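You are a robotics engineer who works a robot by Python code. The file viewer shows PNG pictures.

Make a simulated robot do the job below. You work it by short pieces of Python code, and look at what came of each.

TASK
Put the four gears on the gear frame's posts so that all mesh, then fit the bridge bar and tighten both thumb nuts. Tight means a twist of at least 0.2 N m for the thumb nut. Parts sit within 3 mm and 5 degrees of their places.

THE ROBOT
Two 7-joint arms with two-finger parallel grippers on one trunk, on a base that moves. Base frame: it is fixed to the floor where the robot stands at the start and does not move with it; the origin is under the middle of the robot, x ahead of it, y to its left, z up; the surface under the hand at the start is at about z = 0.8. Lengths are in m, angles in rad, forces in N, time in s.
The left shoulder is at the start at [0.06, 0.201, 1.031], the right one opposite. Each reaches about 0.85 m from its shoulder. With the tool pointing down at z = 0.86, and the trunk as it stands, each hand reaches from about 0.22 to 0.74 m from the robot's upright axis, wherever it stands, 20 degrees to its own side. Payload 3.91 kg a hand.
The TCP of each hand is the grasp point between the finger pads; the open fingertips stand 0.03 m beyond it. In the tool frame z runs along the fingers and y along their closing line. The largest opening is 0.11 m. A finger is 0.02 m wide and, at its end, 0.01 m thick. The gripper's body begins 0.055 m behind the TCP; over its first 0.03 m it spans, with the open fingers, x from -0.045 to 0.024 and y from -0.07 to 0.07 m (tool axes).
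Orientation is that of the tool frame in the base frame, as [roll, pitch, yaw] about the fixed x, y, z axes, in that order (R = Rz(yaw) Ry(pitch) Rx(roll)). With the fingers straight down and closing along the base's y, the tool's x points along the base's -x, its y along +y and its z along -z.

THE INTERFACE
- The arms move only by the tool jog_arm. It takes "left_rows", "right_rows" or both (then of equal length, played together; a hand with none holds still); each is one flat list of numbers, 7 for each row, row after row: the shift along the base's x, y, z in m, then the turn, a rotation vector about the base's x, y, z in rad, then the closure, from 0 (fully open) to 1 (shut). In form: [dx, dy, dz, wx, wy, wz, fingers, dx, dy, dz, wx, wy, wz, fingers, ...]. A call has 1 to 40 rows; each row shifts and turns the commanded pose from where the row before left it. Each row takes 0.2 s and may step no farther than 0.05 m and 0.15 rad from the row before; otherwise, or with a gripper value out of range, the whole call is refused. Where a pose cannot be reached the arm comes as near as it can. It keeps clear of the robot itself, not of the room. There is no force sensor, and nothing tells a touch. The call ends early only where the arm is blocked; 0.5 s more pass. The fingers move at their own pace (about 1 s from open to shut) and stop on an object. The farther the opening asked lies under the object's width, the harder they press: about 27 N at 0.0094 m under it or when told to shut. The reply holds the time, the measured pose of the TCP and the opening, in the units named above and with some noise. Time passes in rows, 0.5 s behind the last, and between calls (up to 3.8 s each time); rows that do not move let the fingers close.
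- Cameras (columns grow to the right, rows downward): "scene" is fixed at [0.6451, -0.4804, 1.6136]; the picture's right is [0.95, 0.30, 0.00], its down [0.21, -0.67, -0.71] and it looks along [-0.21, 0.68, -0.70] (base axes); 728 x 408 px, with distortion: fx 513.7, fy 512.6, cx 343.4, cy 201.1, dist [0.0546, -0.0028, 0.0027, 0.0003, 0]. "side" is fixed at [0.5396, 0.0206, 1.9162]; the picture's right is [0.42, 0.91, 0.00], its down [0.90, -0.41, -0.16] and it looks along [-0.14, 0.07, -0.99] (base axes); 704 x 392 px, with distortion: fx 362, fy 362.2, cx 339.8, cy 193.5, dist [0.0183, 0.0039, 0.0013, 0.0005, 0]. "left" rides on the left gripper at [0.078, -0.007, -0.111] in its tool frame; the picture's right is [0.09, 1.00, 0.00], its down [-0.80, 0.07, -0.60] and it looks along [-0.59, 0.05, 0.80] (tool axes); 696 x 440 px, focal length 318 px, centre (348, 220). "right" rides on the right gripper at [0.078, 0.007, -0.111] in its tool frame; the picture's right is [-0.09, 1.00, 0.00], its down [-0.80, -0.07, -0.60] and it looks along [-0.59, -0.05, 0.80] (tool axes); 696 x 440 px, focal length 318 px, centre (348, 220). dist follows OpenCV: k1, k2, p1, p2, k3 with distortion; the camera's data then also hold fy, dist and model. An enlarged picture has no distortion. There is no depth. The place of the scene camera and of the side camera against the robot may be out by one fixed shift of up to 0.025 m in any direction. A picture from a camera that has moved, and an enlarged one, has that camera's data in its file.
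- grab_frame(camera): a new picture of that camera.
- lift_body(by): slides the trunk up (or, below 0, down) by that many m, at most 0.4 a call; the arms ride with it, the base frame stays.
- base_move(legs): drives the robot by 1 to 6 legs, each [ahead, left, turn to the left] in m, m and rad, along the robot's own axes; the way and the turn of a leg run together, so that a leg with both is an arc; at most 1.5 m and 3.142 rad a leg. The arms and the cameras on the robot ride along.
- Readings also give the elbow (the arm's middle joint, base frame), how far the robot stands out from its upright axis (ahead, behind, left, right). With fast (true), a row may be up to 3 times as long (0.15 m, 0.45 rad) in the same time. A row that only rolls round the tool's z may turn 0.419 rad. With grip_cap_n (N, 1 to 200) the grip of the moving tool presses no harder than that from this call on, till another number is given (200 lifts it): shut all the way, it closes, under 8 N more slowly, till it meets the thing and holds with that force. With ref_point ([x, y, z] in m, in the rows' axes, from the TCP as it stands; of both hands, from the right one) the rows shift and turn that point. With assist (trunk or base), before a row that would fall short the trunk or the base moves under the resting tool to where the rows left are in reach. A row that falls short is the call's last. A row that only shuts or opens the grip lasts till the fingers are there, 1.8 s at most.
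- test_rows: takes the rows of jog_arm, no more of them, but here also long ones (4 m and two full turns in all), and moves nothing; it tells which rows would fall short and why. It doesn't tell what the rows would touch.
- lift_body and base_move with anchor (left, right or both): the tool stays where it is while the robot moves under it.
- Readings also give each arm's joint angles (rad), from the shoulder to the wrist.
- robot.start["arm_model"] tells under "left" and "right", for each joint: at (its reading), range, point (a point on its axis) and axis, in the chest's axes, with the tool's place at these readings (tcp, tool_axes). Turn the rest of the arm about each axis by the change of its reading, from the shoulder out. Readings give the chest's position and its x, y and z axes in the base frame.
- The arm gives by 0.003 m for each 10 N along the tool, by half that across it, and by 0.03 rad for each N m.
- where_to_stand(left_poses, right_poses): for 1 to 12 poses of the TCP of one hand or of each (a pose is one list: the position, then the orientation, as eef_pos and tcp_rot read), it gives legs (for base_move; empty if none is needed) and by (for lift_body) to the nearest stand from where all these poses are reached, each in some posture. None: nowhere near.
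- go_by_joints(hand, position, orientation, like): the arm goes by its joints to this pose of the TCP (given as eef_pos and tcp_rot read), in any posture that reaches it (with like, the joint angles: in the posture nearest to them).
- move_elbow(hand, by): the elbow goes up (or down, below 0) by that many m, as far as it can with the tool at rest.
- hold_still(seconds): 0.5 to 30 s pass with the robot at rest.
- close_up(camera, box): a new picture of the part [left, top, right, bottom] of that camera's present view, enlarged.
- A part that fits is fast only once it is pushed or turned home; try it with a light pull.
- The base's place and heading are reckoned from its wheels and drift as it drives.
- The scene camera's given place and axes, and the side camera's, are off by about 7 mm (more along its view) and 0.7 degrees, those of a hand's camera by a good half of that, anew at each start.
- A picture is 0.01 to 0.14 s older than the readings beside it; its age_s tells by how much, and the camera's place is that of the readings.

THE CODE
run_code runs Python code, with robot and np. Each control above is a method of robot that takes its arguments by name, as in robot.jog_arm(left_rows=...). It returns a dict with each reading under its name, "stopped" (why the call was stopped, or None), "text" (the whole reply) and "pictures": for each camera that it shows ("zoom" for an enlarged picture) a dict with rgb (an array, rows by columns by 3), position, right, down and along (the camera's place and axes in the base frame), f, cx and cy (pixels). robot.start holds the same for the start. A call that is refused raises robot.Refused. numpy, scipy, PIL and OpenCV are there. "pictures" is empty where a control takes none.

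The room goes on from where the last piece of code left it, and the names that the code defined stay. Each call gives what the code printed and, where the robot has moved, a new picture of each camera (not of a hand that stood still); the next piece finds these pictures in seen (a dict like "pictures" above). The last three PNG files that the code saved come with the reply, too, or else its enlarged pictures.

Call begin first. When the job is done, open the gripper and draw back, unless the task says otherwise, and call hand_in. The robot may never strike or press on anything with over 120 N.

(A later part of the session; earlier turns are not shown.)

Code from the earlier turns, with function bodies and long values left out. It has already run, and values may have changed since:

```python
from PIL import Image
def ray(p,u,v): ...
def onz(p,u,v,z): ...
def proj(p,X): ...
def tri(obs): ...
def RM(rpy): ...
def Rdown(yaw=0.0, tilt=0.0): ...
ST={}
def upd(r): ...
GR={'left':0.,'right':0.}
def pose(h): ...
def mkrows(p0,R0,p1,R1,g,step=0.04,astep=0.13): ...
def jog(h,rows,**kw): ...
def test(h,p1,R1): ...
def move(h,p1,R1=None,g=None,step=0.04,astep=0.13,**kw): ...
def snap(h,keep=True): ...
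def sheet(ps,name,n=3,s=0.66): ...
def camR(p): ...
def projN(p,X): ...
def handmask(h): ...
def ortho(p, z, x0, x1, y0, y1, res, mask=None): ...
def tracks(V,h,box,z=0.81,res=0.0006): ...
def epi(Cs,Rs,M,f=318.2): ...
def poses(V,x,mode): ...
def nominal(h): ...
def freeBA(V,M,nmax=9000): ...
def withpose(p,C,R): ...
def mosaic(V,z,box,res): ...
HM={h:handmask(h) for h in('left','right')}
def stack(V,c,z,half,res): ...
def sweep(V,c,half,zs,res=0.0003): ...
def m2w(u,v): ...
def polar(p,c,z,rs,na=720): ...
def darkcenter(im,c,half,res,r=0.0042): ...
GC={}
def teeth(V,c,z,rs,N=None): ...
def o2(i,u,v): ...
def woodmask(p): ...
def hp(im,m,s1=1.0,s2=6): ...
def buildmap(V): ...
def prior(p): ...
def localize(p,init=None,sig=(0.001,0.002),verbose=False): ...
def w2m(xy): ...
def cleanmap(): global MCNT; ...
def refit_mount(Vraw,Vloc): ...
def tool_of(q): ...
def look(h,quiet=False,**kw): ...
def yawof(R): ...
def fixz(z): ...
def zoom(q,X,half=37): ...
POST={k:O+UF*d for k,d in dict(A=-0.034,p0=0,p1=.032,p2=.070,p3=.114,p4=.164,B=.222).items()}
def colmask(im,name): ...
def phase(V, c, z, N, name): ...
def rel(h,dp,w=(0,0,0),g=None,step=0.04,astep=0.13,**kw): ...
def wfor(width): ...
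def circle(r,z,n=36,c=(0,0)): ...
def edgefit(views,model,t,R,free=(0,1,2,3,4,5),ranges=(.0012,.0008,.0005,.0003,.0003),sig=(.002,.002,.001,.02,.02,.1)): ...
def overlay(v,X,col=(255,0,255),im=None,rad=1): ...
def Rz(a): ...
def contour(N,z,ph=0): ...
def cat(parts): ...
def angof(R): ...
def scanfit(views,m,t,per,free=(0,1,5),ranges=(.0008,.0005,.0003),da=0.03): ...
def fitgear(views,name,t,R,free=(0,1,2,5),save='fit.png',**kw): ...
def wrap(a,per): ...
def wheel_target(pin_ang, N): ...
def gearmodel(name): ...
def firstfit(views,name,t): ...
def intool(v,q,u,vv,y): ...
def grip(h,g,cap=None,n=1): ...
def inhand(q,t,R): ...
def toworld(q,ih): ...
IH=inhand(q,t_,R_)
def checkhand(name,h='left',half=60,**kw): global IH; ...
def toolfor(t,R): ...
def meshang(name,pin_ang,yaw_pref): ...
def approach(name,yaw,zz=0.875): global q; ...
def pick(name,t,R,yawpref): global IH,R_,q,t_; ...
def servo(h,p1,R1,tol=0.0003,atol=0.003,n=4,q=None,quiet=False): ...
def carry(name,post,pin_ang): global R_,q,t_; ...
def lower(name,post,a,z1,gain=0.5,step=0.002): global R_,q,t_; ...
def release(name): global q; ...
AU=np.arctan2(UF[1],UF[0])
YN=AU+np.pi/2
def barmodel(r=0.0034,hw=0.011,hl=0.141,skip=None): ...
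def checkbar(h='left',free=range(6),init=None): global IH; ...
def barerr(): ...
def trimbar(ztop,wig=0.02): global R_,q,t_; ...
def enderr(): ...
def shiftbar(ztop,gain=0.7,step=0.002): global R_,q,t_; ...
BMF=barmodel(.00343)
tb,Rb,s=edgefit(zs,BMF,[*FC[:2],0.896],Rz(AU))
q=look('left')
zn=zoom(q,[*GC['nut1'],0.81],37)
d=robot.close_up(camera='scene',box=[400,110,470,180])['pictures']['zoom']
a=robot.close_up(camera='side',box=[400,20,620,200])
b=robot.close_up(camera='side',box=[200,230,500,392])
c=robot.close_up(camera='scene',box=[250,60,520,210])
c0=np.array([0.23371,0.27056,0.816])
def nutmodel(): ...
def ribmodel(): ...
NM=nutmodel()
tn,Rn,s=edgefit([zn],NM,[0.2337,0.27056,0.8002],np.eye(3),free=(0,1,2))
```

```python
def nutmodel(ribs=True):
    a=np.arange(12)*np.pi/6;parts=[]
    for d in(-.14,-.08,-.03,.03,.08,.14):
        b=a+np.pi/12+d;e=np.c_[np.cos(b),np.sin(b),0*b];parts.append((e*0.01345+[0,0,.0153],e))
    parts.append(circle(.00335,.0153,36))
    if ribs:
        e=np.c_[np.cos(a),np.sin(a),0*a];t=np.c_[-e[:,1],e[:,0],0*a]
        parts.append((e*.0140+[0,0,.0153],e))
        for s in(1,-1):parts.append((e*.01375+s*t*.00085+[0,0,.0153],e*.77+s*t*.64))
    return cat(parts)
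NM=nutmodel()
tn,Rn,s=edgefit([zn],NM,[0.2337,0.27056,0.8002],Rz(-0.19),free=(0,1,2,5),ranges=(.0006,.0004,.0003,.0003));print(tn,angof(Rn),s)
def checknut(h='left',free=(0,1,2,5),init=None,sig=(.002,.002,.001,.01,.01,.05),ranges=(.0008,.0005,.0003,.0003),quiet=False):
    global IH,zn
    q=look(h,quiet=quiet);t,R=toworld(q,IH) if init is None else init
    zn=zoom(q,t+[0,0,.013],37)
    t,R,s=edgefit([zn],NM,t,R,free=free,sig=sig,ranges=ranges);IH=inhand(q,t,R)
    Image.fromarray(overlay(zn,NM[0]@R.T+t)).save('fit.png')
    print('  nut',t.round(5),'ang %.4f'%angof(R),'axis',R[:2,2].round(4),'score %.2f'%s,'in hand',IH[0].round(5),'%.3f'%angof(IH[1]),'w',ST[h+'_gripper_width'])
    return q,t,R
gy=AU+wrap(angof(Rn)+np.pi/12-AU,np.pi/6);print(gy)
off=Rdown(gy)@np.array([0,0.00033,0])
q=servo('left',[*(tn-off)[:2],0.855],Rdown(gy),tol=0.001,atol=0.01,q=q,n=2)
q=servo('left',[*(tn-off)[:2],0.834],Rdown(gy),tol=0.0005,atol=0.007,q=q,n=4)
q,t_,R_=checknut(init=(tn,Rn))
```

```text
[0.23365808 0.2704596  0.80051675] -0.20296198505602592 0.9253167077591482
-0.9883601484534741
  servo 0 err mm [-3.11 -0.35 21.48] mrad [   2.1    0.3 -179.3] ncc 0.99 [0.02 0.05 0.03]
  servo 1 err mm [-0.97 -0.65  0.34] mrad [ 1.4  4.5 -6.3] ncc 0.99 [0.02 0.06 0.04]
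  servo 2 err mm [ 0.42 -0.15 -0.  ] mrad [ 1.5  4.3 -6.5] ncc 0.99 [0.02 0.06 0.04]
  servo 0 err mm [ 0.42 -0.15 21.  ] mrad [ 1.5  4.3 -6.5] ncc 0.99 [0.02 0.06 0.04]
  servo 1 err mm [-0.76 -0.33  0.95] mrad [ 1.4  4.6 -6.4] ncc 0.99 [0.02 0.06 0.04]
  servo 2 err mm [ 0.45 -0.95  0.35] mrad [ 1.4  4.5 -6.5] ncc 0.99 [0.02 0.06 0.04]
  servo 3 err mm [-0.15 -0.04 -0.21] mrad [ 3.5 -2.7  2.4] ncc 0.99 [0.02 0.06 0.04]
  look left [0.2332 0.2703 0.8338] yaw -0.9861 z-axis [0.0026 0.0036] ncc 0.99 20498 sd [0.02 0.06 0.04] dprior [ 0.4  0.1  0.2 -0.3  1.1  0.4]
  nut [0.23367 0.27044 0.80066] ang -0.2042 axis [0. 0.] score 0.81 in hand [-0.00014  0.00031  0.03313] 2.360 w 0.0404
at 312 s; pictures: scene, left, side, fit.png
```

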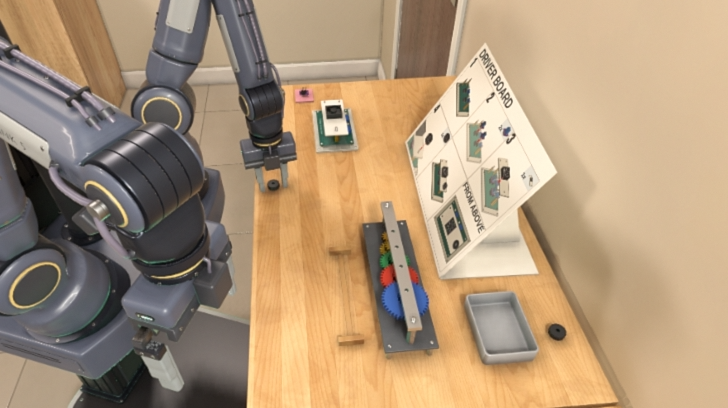

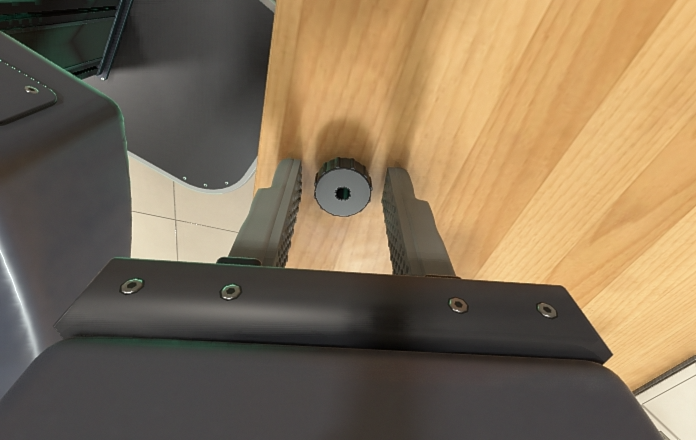

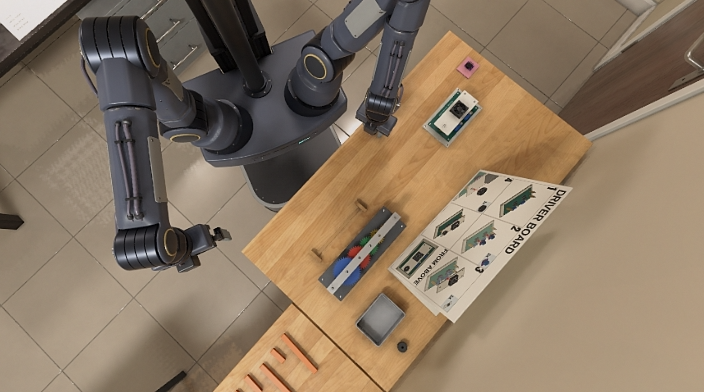

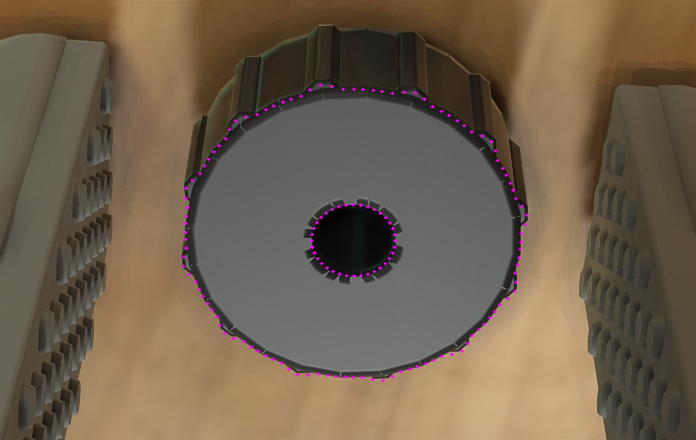

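```python
grip('left',wfor(0.033));grip('left',1.0)
q,t_,R_=checknut()
rel('left',[0,0,0.03],step=0.01)
q,t_,R_=checknut()
rel('left',[0.03,0,0.12])
ZS=[]
for yaw in(YN,YN+np.pi/2):
    d=Rdown(yaw)@np.array([-0.03,0,0])
    move('left',[*(POST['A']+d)[:2],0.975],Rdown(yaw));q=look('left')
    ZS.append(zoom(q,[*POST['A'][:2],0.903],37))
print(ST['left_joint angles'])
sheet(ZS,'z.png',2,1.0)
print([projN(z,[*POST['A'][:2],0.906])[0] for z in ZS])
```

```text
left width 0.0333
left width 0.0251
  look left [0.2333 0.2703 0.8335] yaw -0.9860 z-axis [0.0004 0.0028] ncc 0.99 20407 sd [0.02 0.06 0.04] dprior [-0.4 -0.5  0.4  0.6  0.4 -0. ]
  nut [0.23379 0.27025 0.80068] ang -0.2185 axis [0.0023 0.0008] score 0.86 in hand [-0.00041  0.00033  0.03286] 2.374 w 0.0251
  look left [0.2347 0.2706 0.8639] yaw -0.9861 z-axis [0.0006 0.0028] ncc 0.99 24566 sd [0.02 0.06 0.04] dprior [-0.1 -0.2  0.1  0.1  0.5  0.6]
  nut [0.23515 0.27065 0.83119] ang -0.2216 axis [0.002  0.0008] score 0.83 in hand [-0.00028  0.00033  0.03269] 2.377 w 0.0251
left at [0.5373 0.2085 0.9752] err mm [-1.5  0.5  0.2] rot err [ 0.003  0.004 -0.002] w 0.0251
  look left [0.5372 0.2079 0.9751] yaw 0.3977 z-axis [-0.0053  0.004 ] ncc 0.97 42675 sd [0.13 0.07 0.06] dprior [-0.2 -0.4 -0.4  1.2 -0.7 -0.9]
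left at [0.4981 0.2244 0.9746] err mm [-1.3  0.5 -0.4] rot err [ 0.006  0.001 -0.   ] w 0.0251
  look left [0.4995 0.2249 0.9751] yaw 1.9720 z-axis [-0.0035  0.005 ] ncc 0.99 34819 sd [0.04 0.08 0.03] dprior [ 0.7 -0.   0.6  0.2  0.1  0.6]
[-0.07, 0.506, -0.002, 1.555, -0.391, 1.136, 2.217]
[array([354.71588139, 234.46689598]), array([354.08187507, 232.21642771])]
at 324 s; pictures: scene, left, side, fit.png, z.png
```

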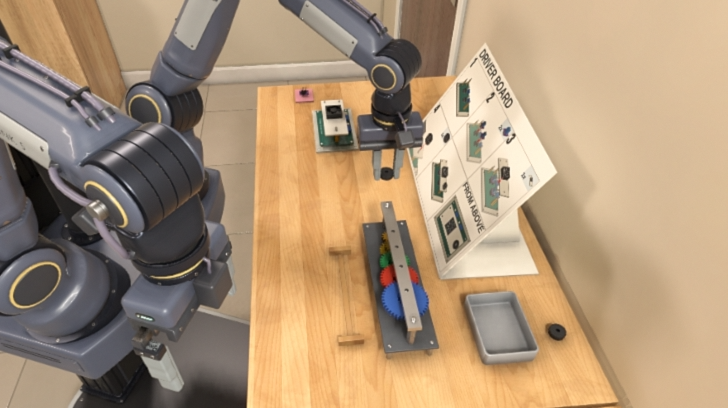

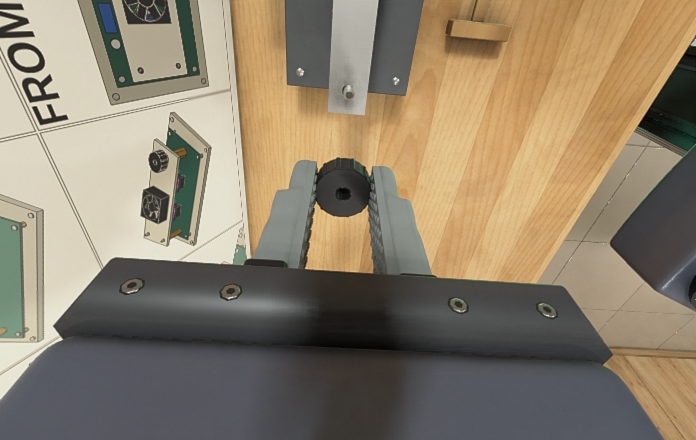

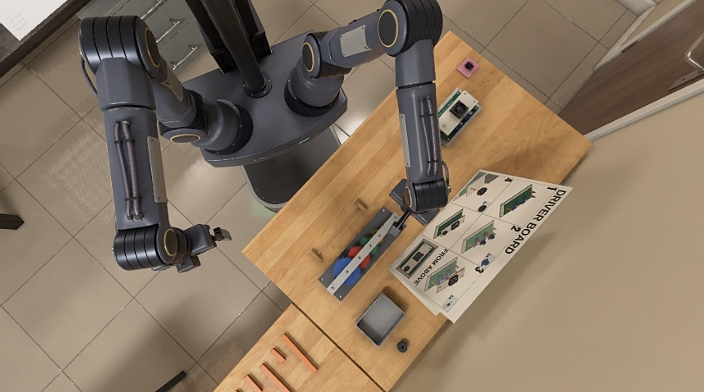

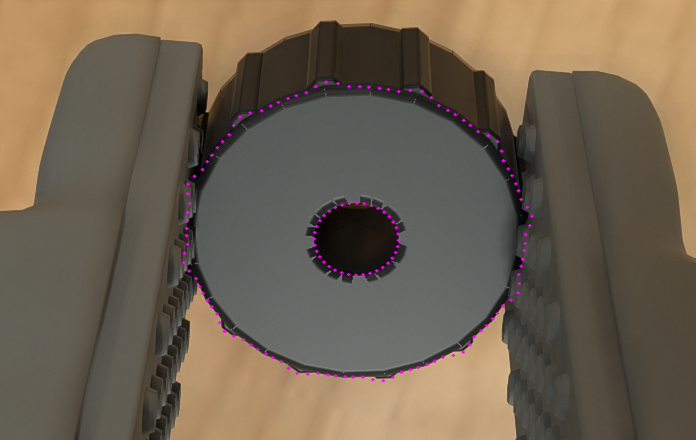

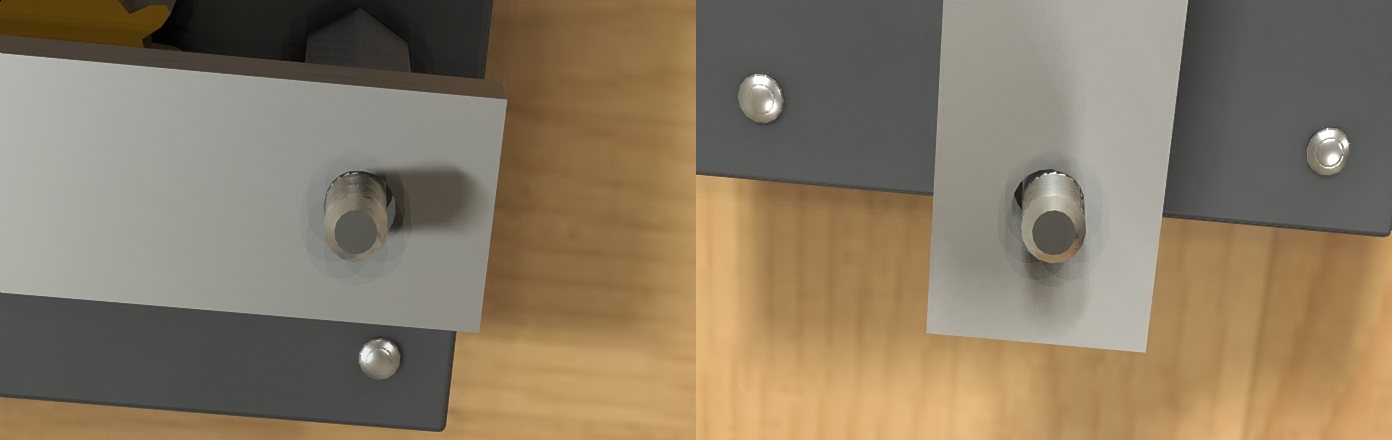

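```python
sA2=tri([(ZS[0],355.5,233),(ZS[1],1053-696,233)]);print(sA2)
STUD={'A':np.array([*((sA2[0]+POST['A'])/2)[:2],0])}
IH=(np.array([-0.0003,0.00033,0.0333]),IH[1])
def over(stud,zb,yaw):return np.array([*stud[:2],zb])-Rdown(yaw)@IH[0],Rdown(yaw)
move('left',*over(STUD['A'],0.935,2.55));print(ST['left_joint angles'])
q=servo('left',*over(STUD['A'],0.92,2.55),tol=0.0008,atol=0.008,n=2)
q=servo('left',*over(STUD['A'],0.909,2.55),tol=0.0004,atol=0.007,n=5,q=q)
def nutpos(q):return q['vp']+q['vR']@IH[0]
def down(stud,z1,h='left',gain=0.5):
    global q
    d=np.array([*stud[:2],z1])-nutpos(q);d[:2]*=gain
    rel(h,d,step=0.001);q=look(h,quiet=True);e=nutpos(q)-[*stud[:2],z1];print('  want %.4f'%z1,'off mm',(e*1000).round(2),'axis',q['vR'][:2,2].round(4));return e[2]
for z1 in(0.905,0.903,0.901,0.899,0.897):
    if down(STUD['A'],z1)>0.0014:break
IH0=IH;q,t_,R_=checknut();IH=IH0
r=robot.close_up(camera='scene',box=[357,180,417,214]);Image.fromarray(r['pictures']['zoom']['rgb']).save('sc.png')
```

```text
(array([0.51095505, 0.19618577, 0.90624044]), [array([-0.4, -0.4]), array([-0.4,  0.4])])
left at [0.5136 0.1973 0.9688] err mm [2.1 1.  0.5] rot err [ 0.003 -0.003  0.009] w 0.0251
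[-0.187, 0.567, -0.096, 1.513, -0.335, 1.119, 2.817]
  servo 0 err mm [ 2.15  0.28 15.34] mrad [ 3.2 -4.6  6.3] ncc 0.99 [0.04 0.07 0.04]
  servo 1 err mm [0.41 0.33 1.92] mrad [ 3.  -4.9  6.2] ncc 0.99 [0.04 0.07 0.04]
  servo 2 err mm [ 0.7  -0.64  0.19] mrad [1.8 1.7 0.7] ncc 0.99 [0.04 0.07 0.04]
  servo 0 err mm [ 0.7  -0.64 11.19] mrad [1.8 1.7 0.7] ncc 0.99 [0.04 0.07 0.04]
  servo 1 err mm [-0.58 -0.12  0.58] mrad [1.8 1.6 0.7] ncc 0.99 [0.04 0.07 0.04]
  servo 2 err mm [-0.16 -0.3   0.42] mrad [1.8 1.7 0.6] ncc 0.99 [0.04 0.07 0.04]
  servo 3 err mm [-0.17 -0.48 -0.42] mrad [1.8 1.8 0.7] ncc 0.99 [0.04 0.07 0.04]
  servo 4 err mm [ 0.5   0.59 -0.2 ] mrad [1.8 1.7 0.7] ncc 0.99 [0.04 0.07 0.04]
  servo 5 err mm [-0.51  0.31  0.03] mrad [-6.7  0.1  0.7] ncc 0.99 [0.04 0.07 0.04]
  want 0.9050 off mm [ 1.21 -0.26  0.65] axis [-0.0003 -0.0069]
  want 0.9030 off mm [-0.34  0.09 -0.65] axis [-0.0003 -0.0065]
  want 0.9010 off mm [-0.38 -0.25 -0.18] axis [-0.0003 -0.0064]
  want 0.8990 off mm [-0.5   0.14  0.69] axis [-0.0006 -0.0063]
  want 0.8970 off mm [-0.5   0.14  2.66] axis [-0.001  -0.0059]
  look left [0.511  0.1967 0.933 ] yaw 2.5504 z-axis [-0.001  -0.0058] ncc 0.99 21303 sd [0.04 0.07 0.04] dprior [ 0.3  0.2  0.3  0.7 -1.1  0.3]
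  nut [0.51068 0.19628 0.90005] ang -2.9600 axis [-0.0001  0.0015] score 0.83 in hand [-0.00016  0.00033  0.03293] 2.369 w 0.0251
at 342 s; pictures: scene, left, side, fit.png, sc.png
```

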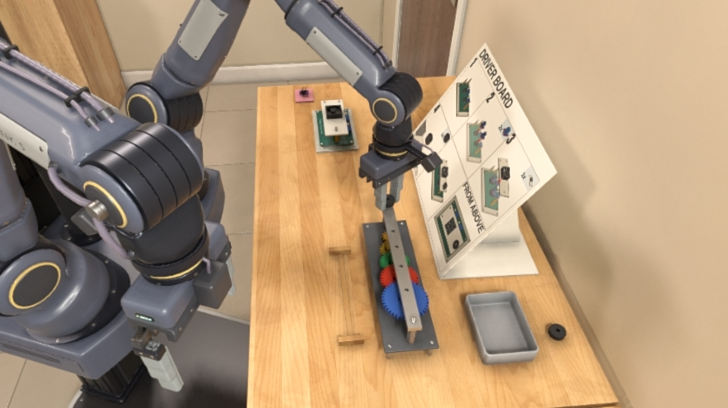

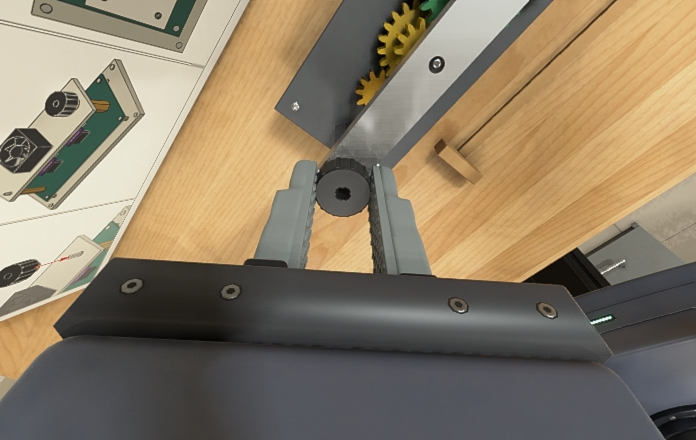

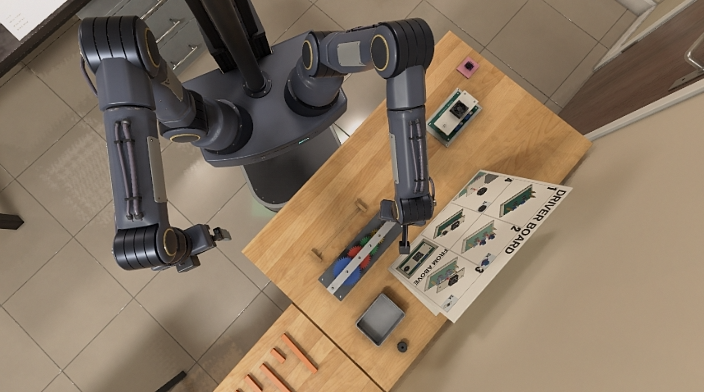

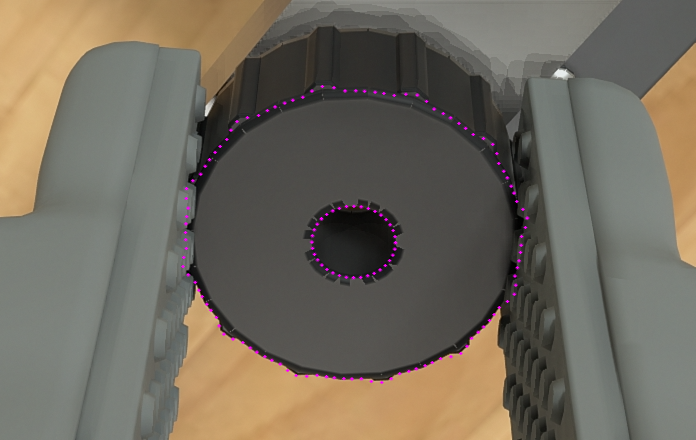

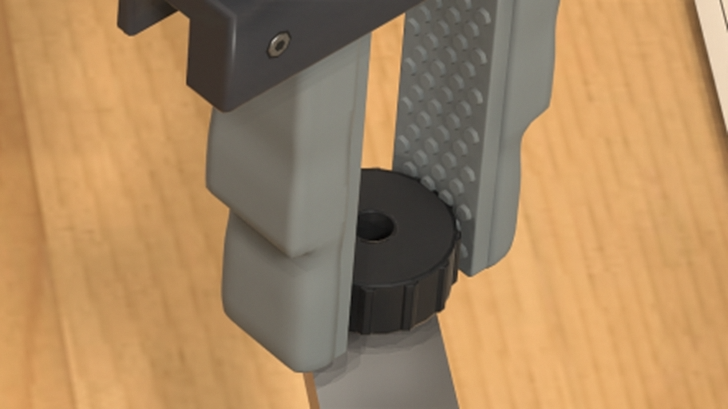

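```python
def turn(da,stud,dz=0,h='left',astep=0.15,gain=0.3):
    global q,t_,R_,IH
    d=(np.array([*stud[:2],0])-nutpos(q))*gain;d[2]=dz
    y0=yawof(q['vR'])
    n=int(np.ceil(abs(da)/astep));jog(h,[[*(d/n),0,0,da/n,GR[h]]]*n)
    IH0=IH;q,t_,R_=checknut(h,quiet=True);IH=(IH0[0],IH[1])
    print('   turned %.4f of %.2f'%(wrap(yawof(q['vR'])-y0-da,2*np.pi)+da,da),'nut off',((nutpos(q)-stud)*1000).round(2),'axis',q['vR'][:2,2].round(4),'q7',ST[h+'_joint angles'][6],'ncc %.2f'%q['ncc'],q['sd'][:3].round(2))
for i in range(3):turn(-0.9,STUD['A'])
```

```text
nut [0.51091 0.19639 0.89997] ang 2.4189 axis [-0.0011  0.003 ] score 0.79 in hand [-0.00008  0.00033  0.03272] 2.375 w 0.0251
   turned -0.8985 of -0.90 nut off [ -0.18   0.39 899.39] axis [-0.003  -0.0049] q7 2.002 ncc 0.98 [0.04 0.08 0.03]
  nut [0.51122 0.19639 0.89973] ang 1.5186 axis [0.0031 0.0032] score 0.72 in hand [-0.00017  0.00032  0.03274] 2.375 w 0.0251
   turned -0.8995 of -0.90 nut off [  0.24   0.27 899.17] axis [-0.0071 -0.0012] q7 1.175 ncc 0.98 [0.07 0.06 0.04]
  nut [0.51137 0.19619 0.89985] ang 0.6209 axis [ 0.0068 -0.0004] score 0.76 in hand [-0.0001   0.00032  0.03263] 2.376 w 0.0251
   turned -0.8971 of -0.90 nut off [  0.5   -0.04 899.18] axis [-0.0077  0.0048] q7 0.356 ncc 0.97 [0.12 0.06 0.05]
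at 348 s; pictures: scene, left, side, fit.png
```

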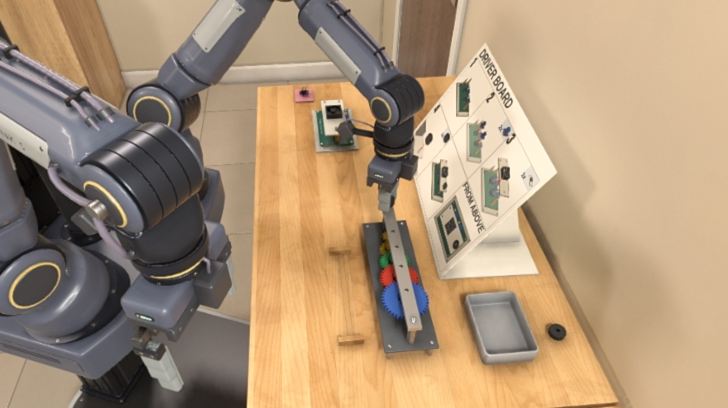

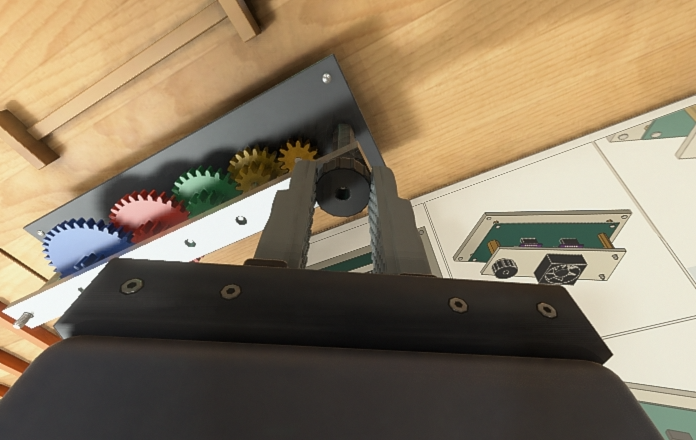

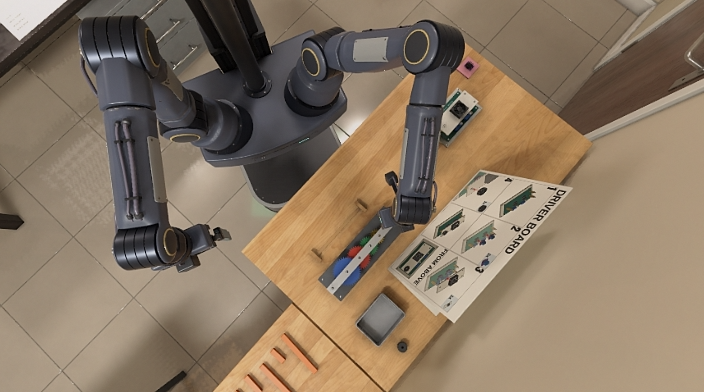

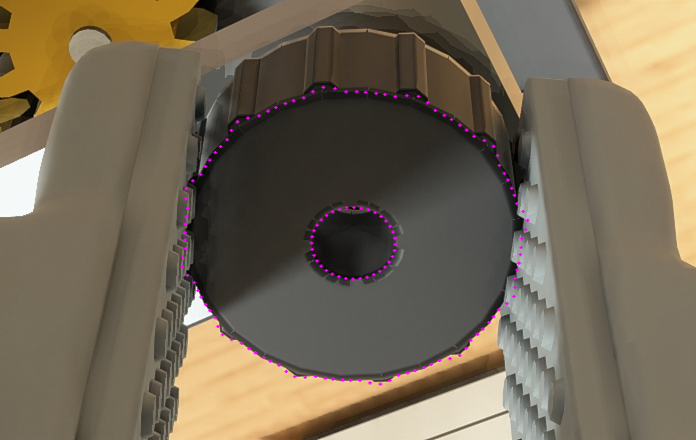

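```python
for i in range(3):turn(-1.05,STUD['A'])
print(ST['left_joint angles'])
```

```text
nut [0.51127 0.19593 0.89946] ang -0.4356 axis [ 0.008  -0.0035] score 0.76 in hand [-0.00014  0.00029  0.03268] 2.379 w 0.0251
   turned -1.0537 of -1.05 nut off [  0.3   -0.43 898.84] axis [-0.0047  0.0064] q7 -0.611 ncc 0.98 [0.06 0.05 0.03]
  nut [0.51098 0.19588 0.89951] ang -1.4695 axis [ 0.0026 -0.0077] score 0.76 in hand [-0.00001  0.00031  0.03249] 2.361 w 0.0251
   turned -1.0515 of -1.05 nut off [ -0.26  -0.58 898.69] axis [0.0017 0.0063] q7 -1.592 ncc 0.93 [0.04 0.09 0.05]
  nut [0.51066 0.19614 0.89913] ang -2.5003 axis [-0.0035 -0.0049] score 0.82 in hand [-0.00025  0.00032  0.03278] 2.341 w 0.0251
   turned -1.0510 of -1.05 nut off [ -0.46  -0.08 898.61] axis [0.0045 0.0004] q7 -2.58 ncc 0.98 [0.05 0.04 0.03]
[0.529, 0.848, 0.997, 1.566, -1.049, 1.372, -2.58]
at 355 s; pictures: scene, left, side, fit.png
```

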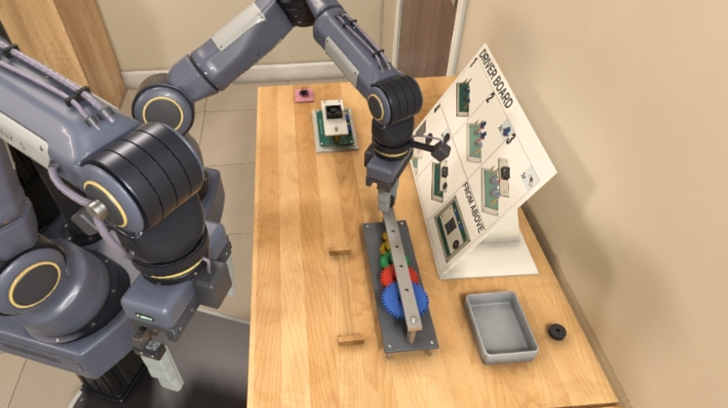

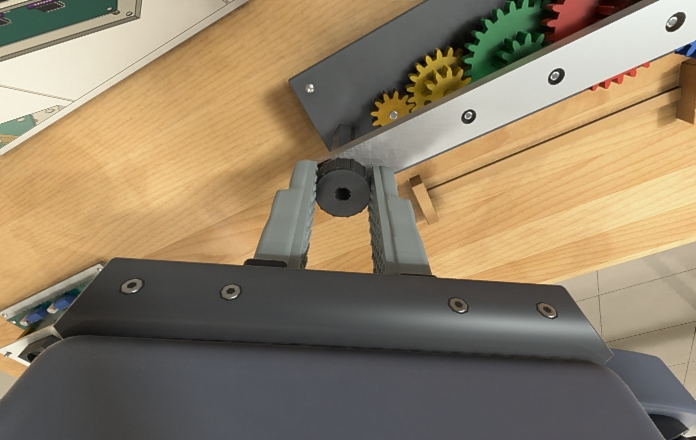

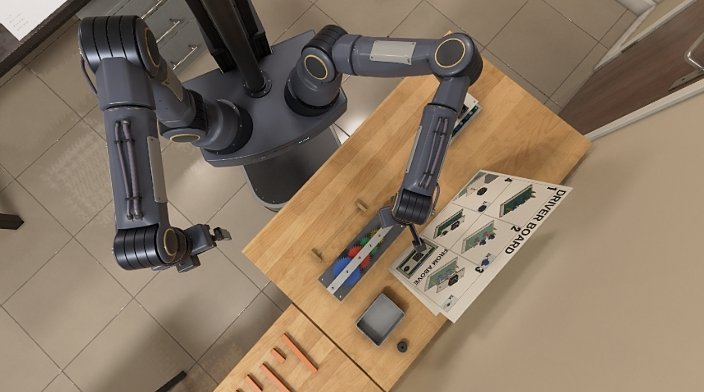

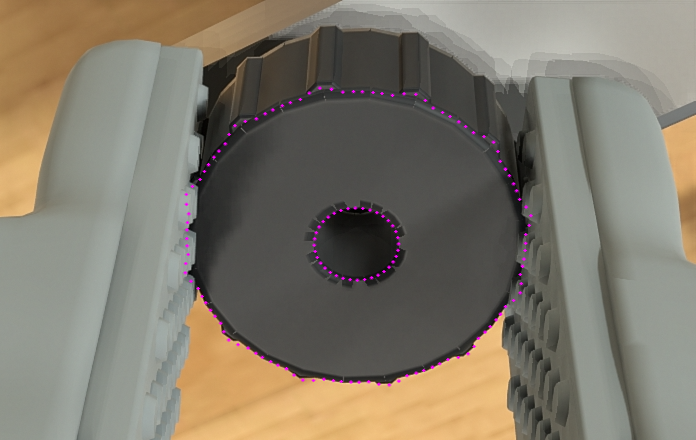

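```python
print(q['vp'])
rel('left',[0,0,0.001])
grip('left',wfor(0.044))
q,t_,R_=checknut(init=(t_,R_))
NUT=(t_,R_);y=yawof(q['vR']);y=y-2*np.pi if y>0 else y;print(y,q['vp'])
rel('left',[0,0,0.9325-q['vp'][2]],[0,0,0])
rel('left',[0,0,0],[0,0,5.76],astep=0.15)
q=look('left');print(ST['left_joint angles'],ST['left_elbow'])
q,t_,R_=checknut(init=NUT)
```

```text
[0.51080982 0.1964082  0.93190881]
left width 0.0444
  look left [0.5118 0.1967 0.9302] yaw 2.9820 z-axis [ 0.0033 -0.    ] ncc 0.98 34852 sd [0.05 0.04 0.03] dprior [-0.  -0.  -0.6  0.8  0.3 -0.1]
  nut [0.51083 0.19613 0.89943] ang -2.5040 axis [-0.0035 -0.0049] score 0.84 in hand [-0.00096  0.00077  0.03076] 2.344 w 0.0444
-3.3011718484718378 [0.5117976  0.19673548 0.93018957]
  look left [0.512  0.1965 0.9335] yaw 2.4555 z-axis [ 0.0002 -0.0061] ncc 0.99 20457 sd [0.04 0.08 0.04] dprior [ 0.5  0.  -0.2 -0.2  0.9 -0.5]
[-0.145, 0.613, -0.079, 1.559, -0.351, 1.025, 2.726] [0.2499, 0.2693, 1.2987]
  look left [0.512  0.1965 0.9334] yaw 2.4553 z-axis [ 0.     -0.0061] ncc 0.99 20462 sd [0.04 0.08 0.04] dprior [ 0.5 -0.  -0.3 -0.2  1.  -0.7]
  nut [0.51084 0.19632 0.89931] ang -2.5131 axis [-0.0035 -0.0048] score 0.82 in hand [-0.00089  0.00068  0.03411] 1.827 w 0.0444
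at 367 s; pictures: scene, left, side, fit.png
```

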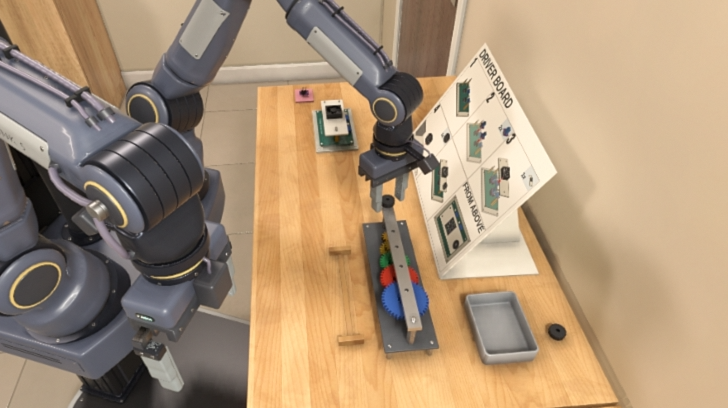

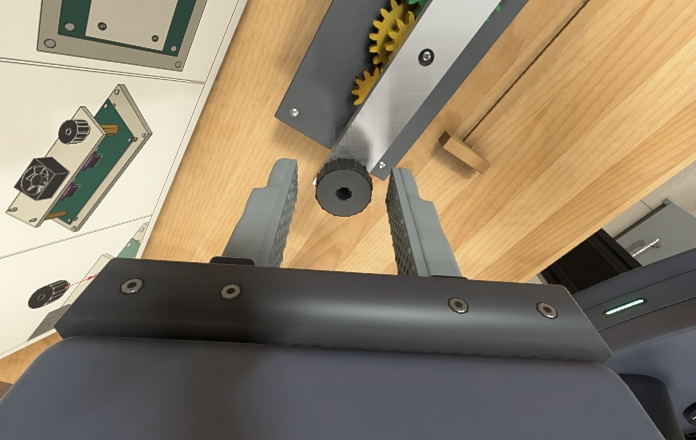

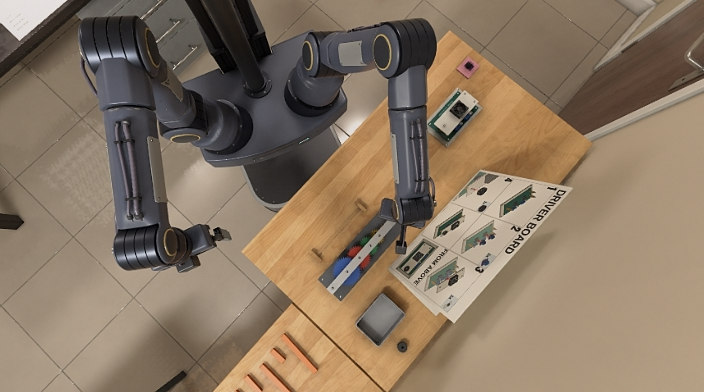

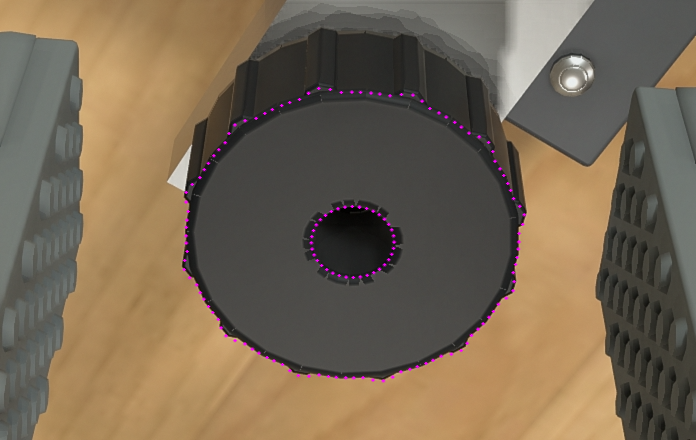

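```python
STUD['A']=np.array([0.51095,0.1962,0])
def framecheck(q):
    v=dict(q);v['mask']=HM[q['hand']]
    t,R,s=edgefit([v],BMF,tb,Rb,free=(0,1,5),ranges=(.002,.0012,.0008,.0006));print('   bar moved mm',((t-tb)[:2]*1000).round(2),'mrad %.1f'%((angof(R)-angof(Rb))*1000),'score %.2f'%s)
def regrip(stud,yaw0,h='left'):
    global q,t_,R_,IH,NUT
    t,R=NUT;yw=yaw0+wrap(angof(R)+np.pi/12-yaw0,np.pi/6)
    p=np.array([*stud[:2],t[2]+0.0325])-Rdown(yw)@np.array([-0.0001,0.00033,0])
    q=servo(h,p,Rdown(yw),tol=0.0006,atol=0.008,n=4,q=q,quiet=True)
    print('  at',((q['vp']-p)*1000).round(2),'yaw %.3f'%yawof(q['vR']),'q7',ST[h+'_joint angles'][6])
    grip(h,wfor(0.033));grip(h,1.0)
    q,t_,R_=checknut(h,init=NUT,quiet=True)
def ungrip(back,h='left'):
    global q,t_,R_,NUT
    grip(h,wfor(0.044))
    q,t_,R_=checknut(h,init=(t_,Rz(angof(R_))),quiet=True);NUT=(t_,R_)
    if back:
        rel(h,[0,0,t_[2]+0.033-q['vp'][2]],[0,0,back],astep=0.15)
        q,t_,R_=checknut(h,init=NUT,quiet=True);NUT=(t_,R_)
NUT=(t_,Rz(angof(R_)))
for k in range(2):
    regrip(STUD['A'],2.45)
    for i in range(4):
        turn(-1.44,STUD['A'],dz=-0.00023,gain=0.15)
        if i==1:framecheck(q)
    ungrip(5.76)
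```

```text
at [-0.24  0.23  0.08] yaw 2.464 q7 2.738
left width 0.0331
left width 0.0252
  nut [0.51066 0.19632 0.89912] ang -2.5240 axis [0. 0.] score 0.79 in hand [-0.00016  0.00034  0.03298] 1.846 w 0.0252
  nut [0.51121 0.19653 0.89883] ang 2.3012 axis [ 0.001  -0.0003] score 0.76 in hand [-0.00015  0.00034  0.03295] 1.862 w 0.0252
   turned -1.4426 of -1.44 nut off [  0.26   0.34 898.81] axis [-0.0016  0.003 ] q7 1.433 ncc 0.97 [0.04 0.06 0.03]
  nut [0.51141 0.19613 0.89887] ang 0.8478 axis [ 0.0043 -0.0006] score 0.84 in hand [-0.00007  0.00034  0.03287] 1.871 w 0.0252
   turned -1.4441 of -1.44 nut off [  0.55  -0.1  898.76] axis [-0.0017  0.0015] q7 0.115 ncc 0.98 [0.09 0.04 0.03]
   bar moved mm [ 0.07 -0.51] mrad -3.1 score 1.00
  nut [0.51109 0.1958  0.89856] ang -0.5874 axis [ 0.0011 -0.0039] score 0.81 in hand [-0.00001  0.00033  0.0328 ] 1.866 w 0.0252
   turned -1.4401 of -1.44 nut off [  0.11  -0.54 898.38] axis [0.0001 0.0015] q7 -1.229 ncc 0.98 [0.04 0.07 0.05]
  nut [0.51068 0.19606 0.89834] ang -2.0217 axis [-0.0003  0.0014] score 0.78 in hand [-0.00013  0.00034  0.03293] 1.862 w 0.0252
   turned -1.4383 of -1.44 nut off [ -0.3   -0.14 898.29] axis [-0.002 -0.003] q7 -2.583 ncc 0.98 [0.05 0.04 0.03]
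left width 0.0443
  nut [0.51078 0.19606 0.89848] ang -2.0041 axis [0. 0.] score 0.82 in hand [-0.00029  0.00018  0.03329] 1.844 w 0.0443
  nut [0.51076 0.19627 0.89835] ang -2.0036 axis [0. 0.] score 0.83 in hand [-0.00093  0.00055  0.03346] 1.320 w 0.0443
  at [-0.44 -0.35 -0.18] yaw 2.449 q7 2.724
left width 0.0333
left width 0.0253
  nut [0.51069 0.19634 0.89822] ang -2.0046 axis [0. 0.] score 0.83 in hand [-0.00044  0.00039  0.03269] 1.312 w 0.0253
  nut [0.51126 0.19664 0.89776] ang 2.8385 axis [ 0.0011 -0.0001] score 0.73 in hand [-0.00056  0.0004   0.03285] 1.305 w 0.0253
   turned -1.4470 of -1.44 nut off [  0.25   0.33 897.92] axis [ 0.0002 -0.0041] q7 1.417 ncc 0.97 [0.04 0.06 0.03]
  nut [0.51161 0.19605 0.89769] ang 1.4038 axis [ 0.0009 -0.001 ] score 0.81 in hand [-0.00058  0.0004   0.03286] 1.305 w 0.0253
   turned -1.4349 of -1.44 nut off [  0.54  -0.11 897.86] axis [-0.0049 -0.0009] q7 0.094 ncc 0.98 [0.08 0.04 0.03]
   bar moved mm [ 0.08 -0.28] mrad -3.1 score 0.63
  nut [0.51105 0.19564 0.89742] ang -0.0400 axis [-0.0001 -0.0007] score 0.76 in hand [-0.00051  0.00041  0.03277] 1.306 w 0.0253
   turned -1.4422 of -1.44 nut off [  0.1   -0.48 897.5 ] axis [-0.0022  0.0044] q7 -1.234 ncc 0.98 [0.03 0.07 0.05]
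  nut [0.51072 0.19609 0.89749] ang -1.4775 axis [0.     0.0003] score 0.80 in hand [-0.00039  0.00039  0.03261] 1.304 w 0.0253
   turned -1.4395 of -1.44 nut off [ -0.28  -0.11 897.41] axis [0.0033 0.0025] q7 -2.59 ncc 0.98 [0.04 0.04 0.03]
left width 0.0443
  nut [0.51073 0.19608 0.89747] ang -1.4834 axis [0. 0.] score 0.84 in hand [-0.00036  0.00045  0.03288] 1.310 w 0.0443
  nut [0.51081 0.19624 0.89751] ang -1.4681 axis [0. 0.] score 0.84 in hand [-0.0007   0.00028  0.03259] 0.770 w 0.0443
at 421 s; pictures: scene, left, side, fit.png
```

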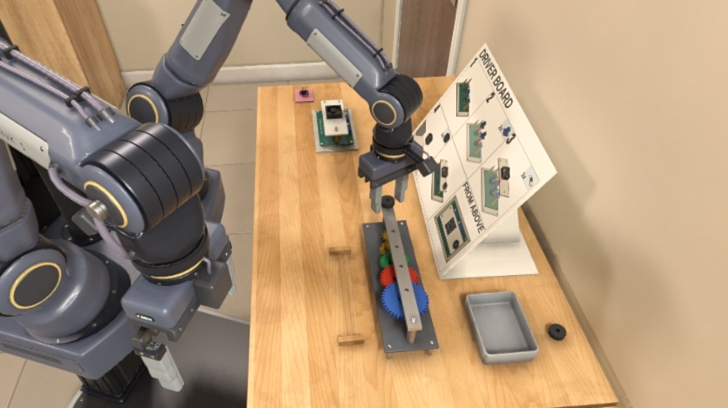

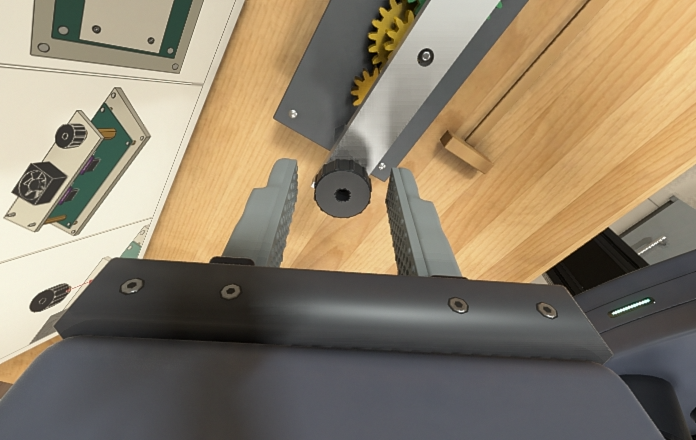

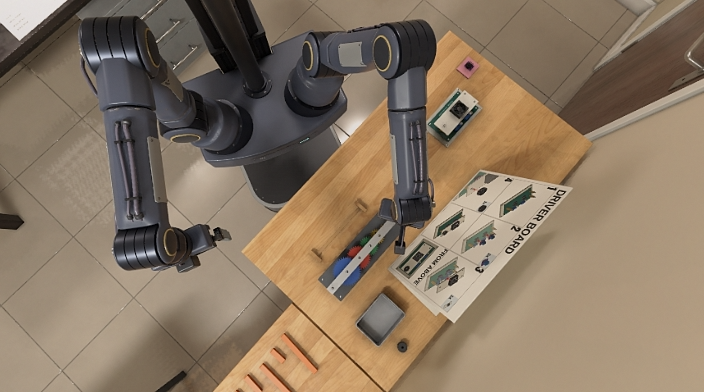

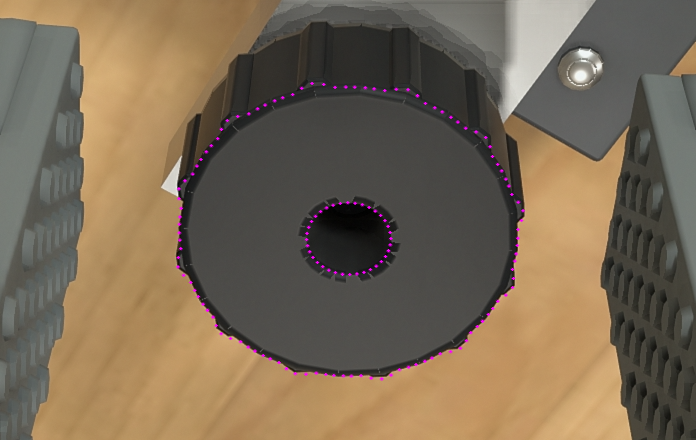

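```python
def stroke(stud,total,da,h='left',dzk=0.00016,laglim=0.011,sliplim=0.06):
    global LAG
    y0=yawof(q['vR']);a0=angof(IH[1]);c=0
    while c<total-1e-6:
        turn(-da,stud,dz=-dzk*da,gain=0.1,h=h,astep=0.1);c+=da
        LAG=wrap(yawof(q['vR'])-y0+c,2*np.pi);slip=-wrap(angof(IH[1])-a0,np.pi/6)
        print('   == %.2f lag %.4f slip %.3f'%(c,LAG,slip))
        if LAG>laglim or abs(slip)>sliplim:return True
    return False
regrip(STUD['A'],2.45)
hit=stroke(STUD['A'],5.76,0.48);print(hit)
```

```text
at [0.01 0.43 0.37] yaw 2.453 q7 2.73
left width 0.0334
left width 0.0251
  nut [0.51069 0.19635 0.89727] ang -1.4633 axis [0. 0.] score 0.83 in hand [-0.00029  0.00041  0.03361] 0.775 w 0.025
  nut [0.5108  0.19639 0.89723] ang -1.9476 axis [-0.0003 -0.0004] score 0.78 in hand [-0.00025  0.00041  0.03354] 0.780 w 0.025
   turned -0.4787 of -0.48 nut off [ -0.16   0.23 897.17] axis [0.0053 0.0005] q7 2.297 ncc 0.99 [0.04 0.08 0.03]
   == 0.48 lag 0.0013 slip -0.006
  nut [0.51095 0.19657 0.89704] ang -2.4187 axis [-0.0002 -0.0004] score 0.80 in hand [-0.00031  0.0004   0.03365] 0.773 w 0.025
   turned -0.4780 of -0.48 nut off [ -0.01   0.35 897.08] axis [ 0.0047 -0.0018] q7 1.871 ncc 0.98 [0.04 0.08 0.02]
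   == 0.96 lag 0.0033 slip 0.001
  nut [0.51126 0.19656 0.89692] ang -2.9045 axis [ 0.     -0.0001] score 0.77 in hand [-0.00033  0.00037  0.03368] 0.774 w 0.025
   turned -0.4848 of -0.48 nut off [  0.26   0.35 896.99] axis [ 0.003  -0.0039] q7 1.422 ncc 0.97 [0.04 0.06 0.03]
   == 1.44 lag -0.0015 slip 0.000
  nut [0.51091 0.19613 0.89747] ang 2.8905 axis [-0.0011 -0.0007] score 0.70 in hand [0.00021 0.00038 0.03307] 0.783 w 0.025
   turned -0.4795 of -0.48 nut off [  0.38   0.2  896.94] axis [ 0.0018 -0.0042] q7 0.991 ncc 0.98 [0.08 0.04 0.05]
   == 1.92 lag -0.0010 slip -0.008
  nut [0.5114  0.19621 0.897  ] ang 2.4097 axis [-0.0018 -0.0002] score 0.74 in hand [-0.00029  0.0004   0.03357] 0.783 w 0.025
   turned -0.4806 of -0.48 nut off [  0.45   0.02 896.96] axis [ 0.0002 -0.0045] q7 0.545 ncc 0.97 [0.13 0.06 0.06]
   == 2.40 lag -0.0017 slip -0.009
  nut [0.51159 0.19606 0.89681] ang 1.9297 axis [-0.0008  0.0007] score 0.80 in hand [-0.00038  0.00043  0.03373] 0.789 w 0.025
   turned -0.4739 of -0.48 nut off [  0.55  -0.12 896.93] axis [-0.0028 -0.0041] q7 0.113 ncc 0.98 [0.08 0.04 0.03]
   == 2.88 lag 0.0045 slip -0.015
  nut [0.51157 0.19588 0.89659] ang 1.4433 axis [0.0001 0.0014] score 0.79 in hand [-0.00041  0.00044  0.03376] 0.790 w 0.025
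   turned -0.4856 of -0.48 nut off [  0.52  -0.25 896.75] axis [-0.0048 -0.0028] q7 -0.342 ncc 0.98 [0.06 0.04 0.02]
   == 3.36 lag -0.0011 slip -0.015
  nut [0.5113  0.19567 0.89649] ang 0.9588 axis [0.0006 0.0011] score 0.81 in hand [-0.00038  0.00041  0.03373] 0.795 w 0.025
   turned -0.4798 of -0.48 nut off [  0.33  -0.45 896.62] axis [-0.0055 -0.0001] q7 -0.782 ncc 0.98 [0.06 0.06 0.04]
   == 3.84 lag -0.0010 slip -0.020
  nut [0.51103 0.19563 0.89645] ang 0.4760 axis [0.0009 0.0016] score 0.83 in hand [-0.00036  0.00042  0.03369] 0.797 w 0.025
   turned -0.4801 of -0.48 nut off [  0.09  -0.5  896.54] axis [-0.0048  0.0015] q7 -1.227 ncc 0.98 [0.04 0.07 0.05]
   == 4.32 lag -0.0011 slip -0.023
  nut [0.51087 0.19577 0.89658] ang 0.0196 axis [0.0015 0.0012] score 0.75 in hand [-0.00025  0.0004   0.03355] 0.777 w 0.025
   turned -0.4766 of -0.48 nut off [ -0.11  -0.47 896.52] axis [-0.0035  0.0034] q7 -1.677 ncc 0.94 [0.05 0.11 0.06]
   == 4.80 lag 0.0023 slip -0.003
  nut [0.51069 0.19586 0.89652] ang -0.4407 axis [0.0012 0.0002] score 0.71 in hand [-0.00032  0.00041  0.03365] 0.754 w 0.025
   turned -0.4835 of -0.48 nut off [ -0.23  -0.33 896.56] axis [-0.0009  0.0048] q7 -2.128 ncc 0.97 [0.06 0.06 0.06]
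   == 5.28 lag -0.0012 slip 0.021
  nut [0.51063 0.19609 0.89646] ang -0.9145 axis [ 0.0012 -0.0001] score 0.77 in hand [-0.00031  0.0004   0.03362] 0.750 w 0.025
   turned -0.4776 of -0.48 nut off [ -0.3   -0.11 896.47] axis [0.0014 0.0045] q7 -2.578 ncc 0.98 [0.05 0.04 0.03]
   == 5.76 lag 0.0011 slip 0.024
False
at 446 s; pictures: scene, left, side, fit.png
```

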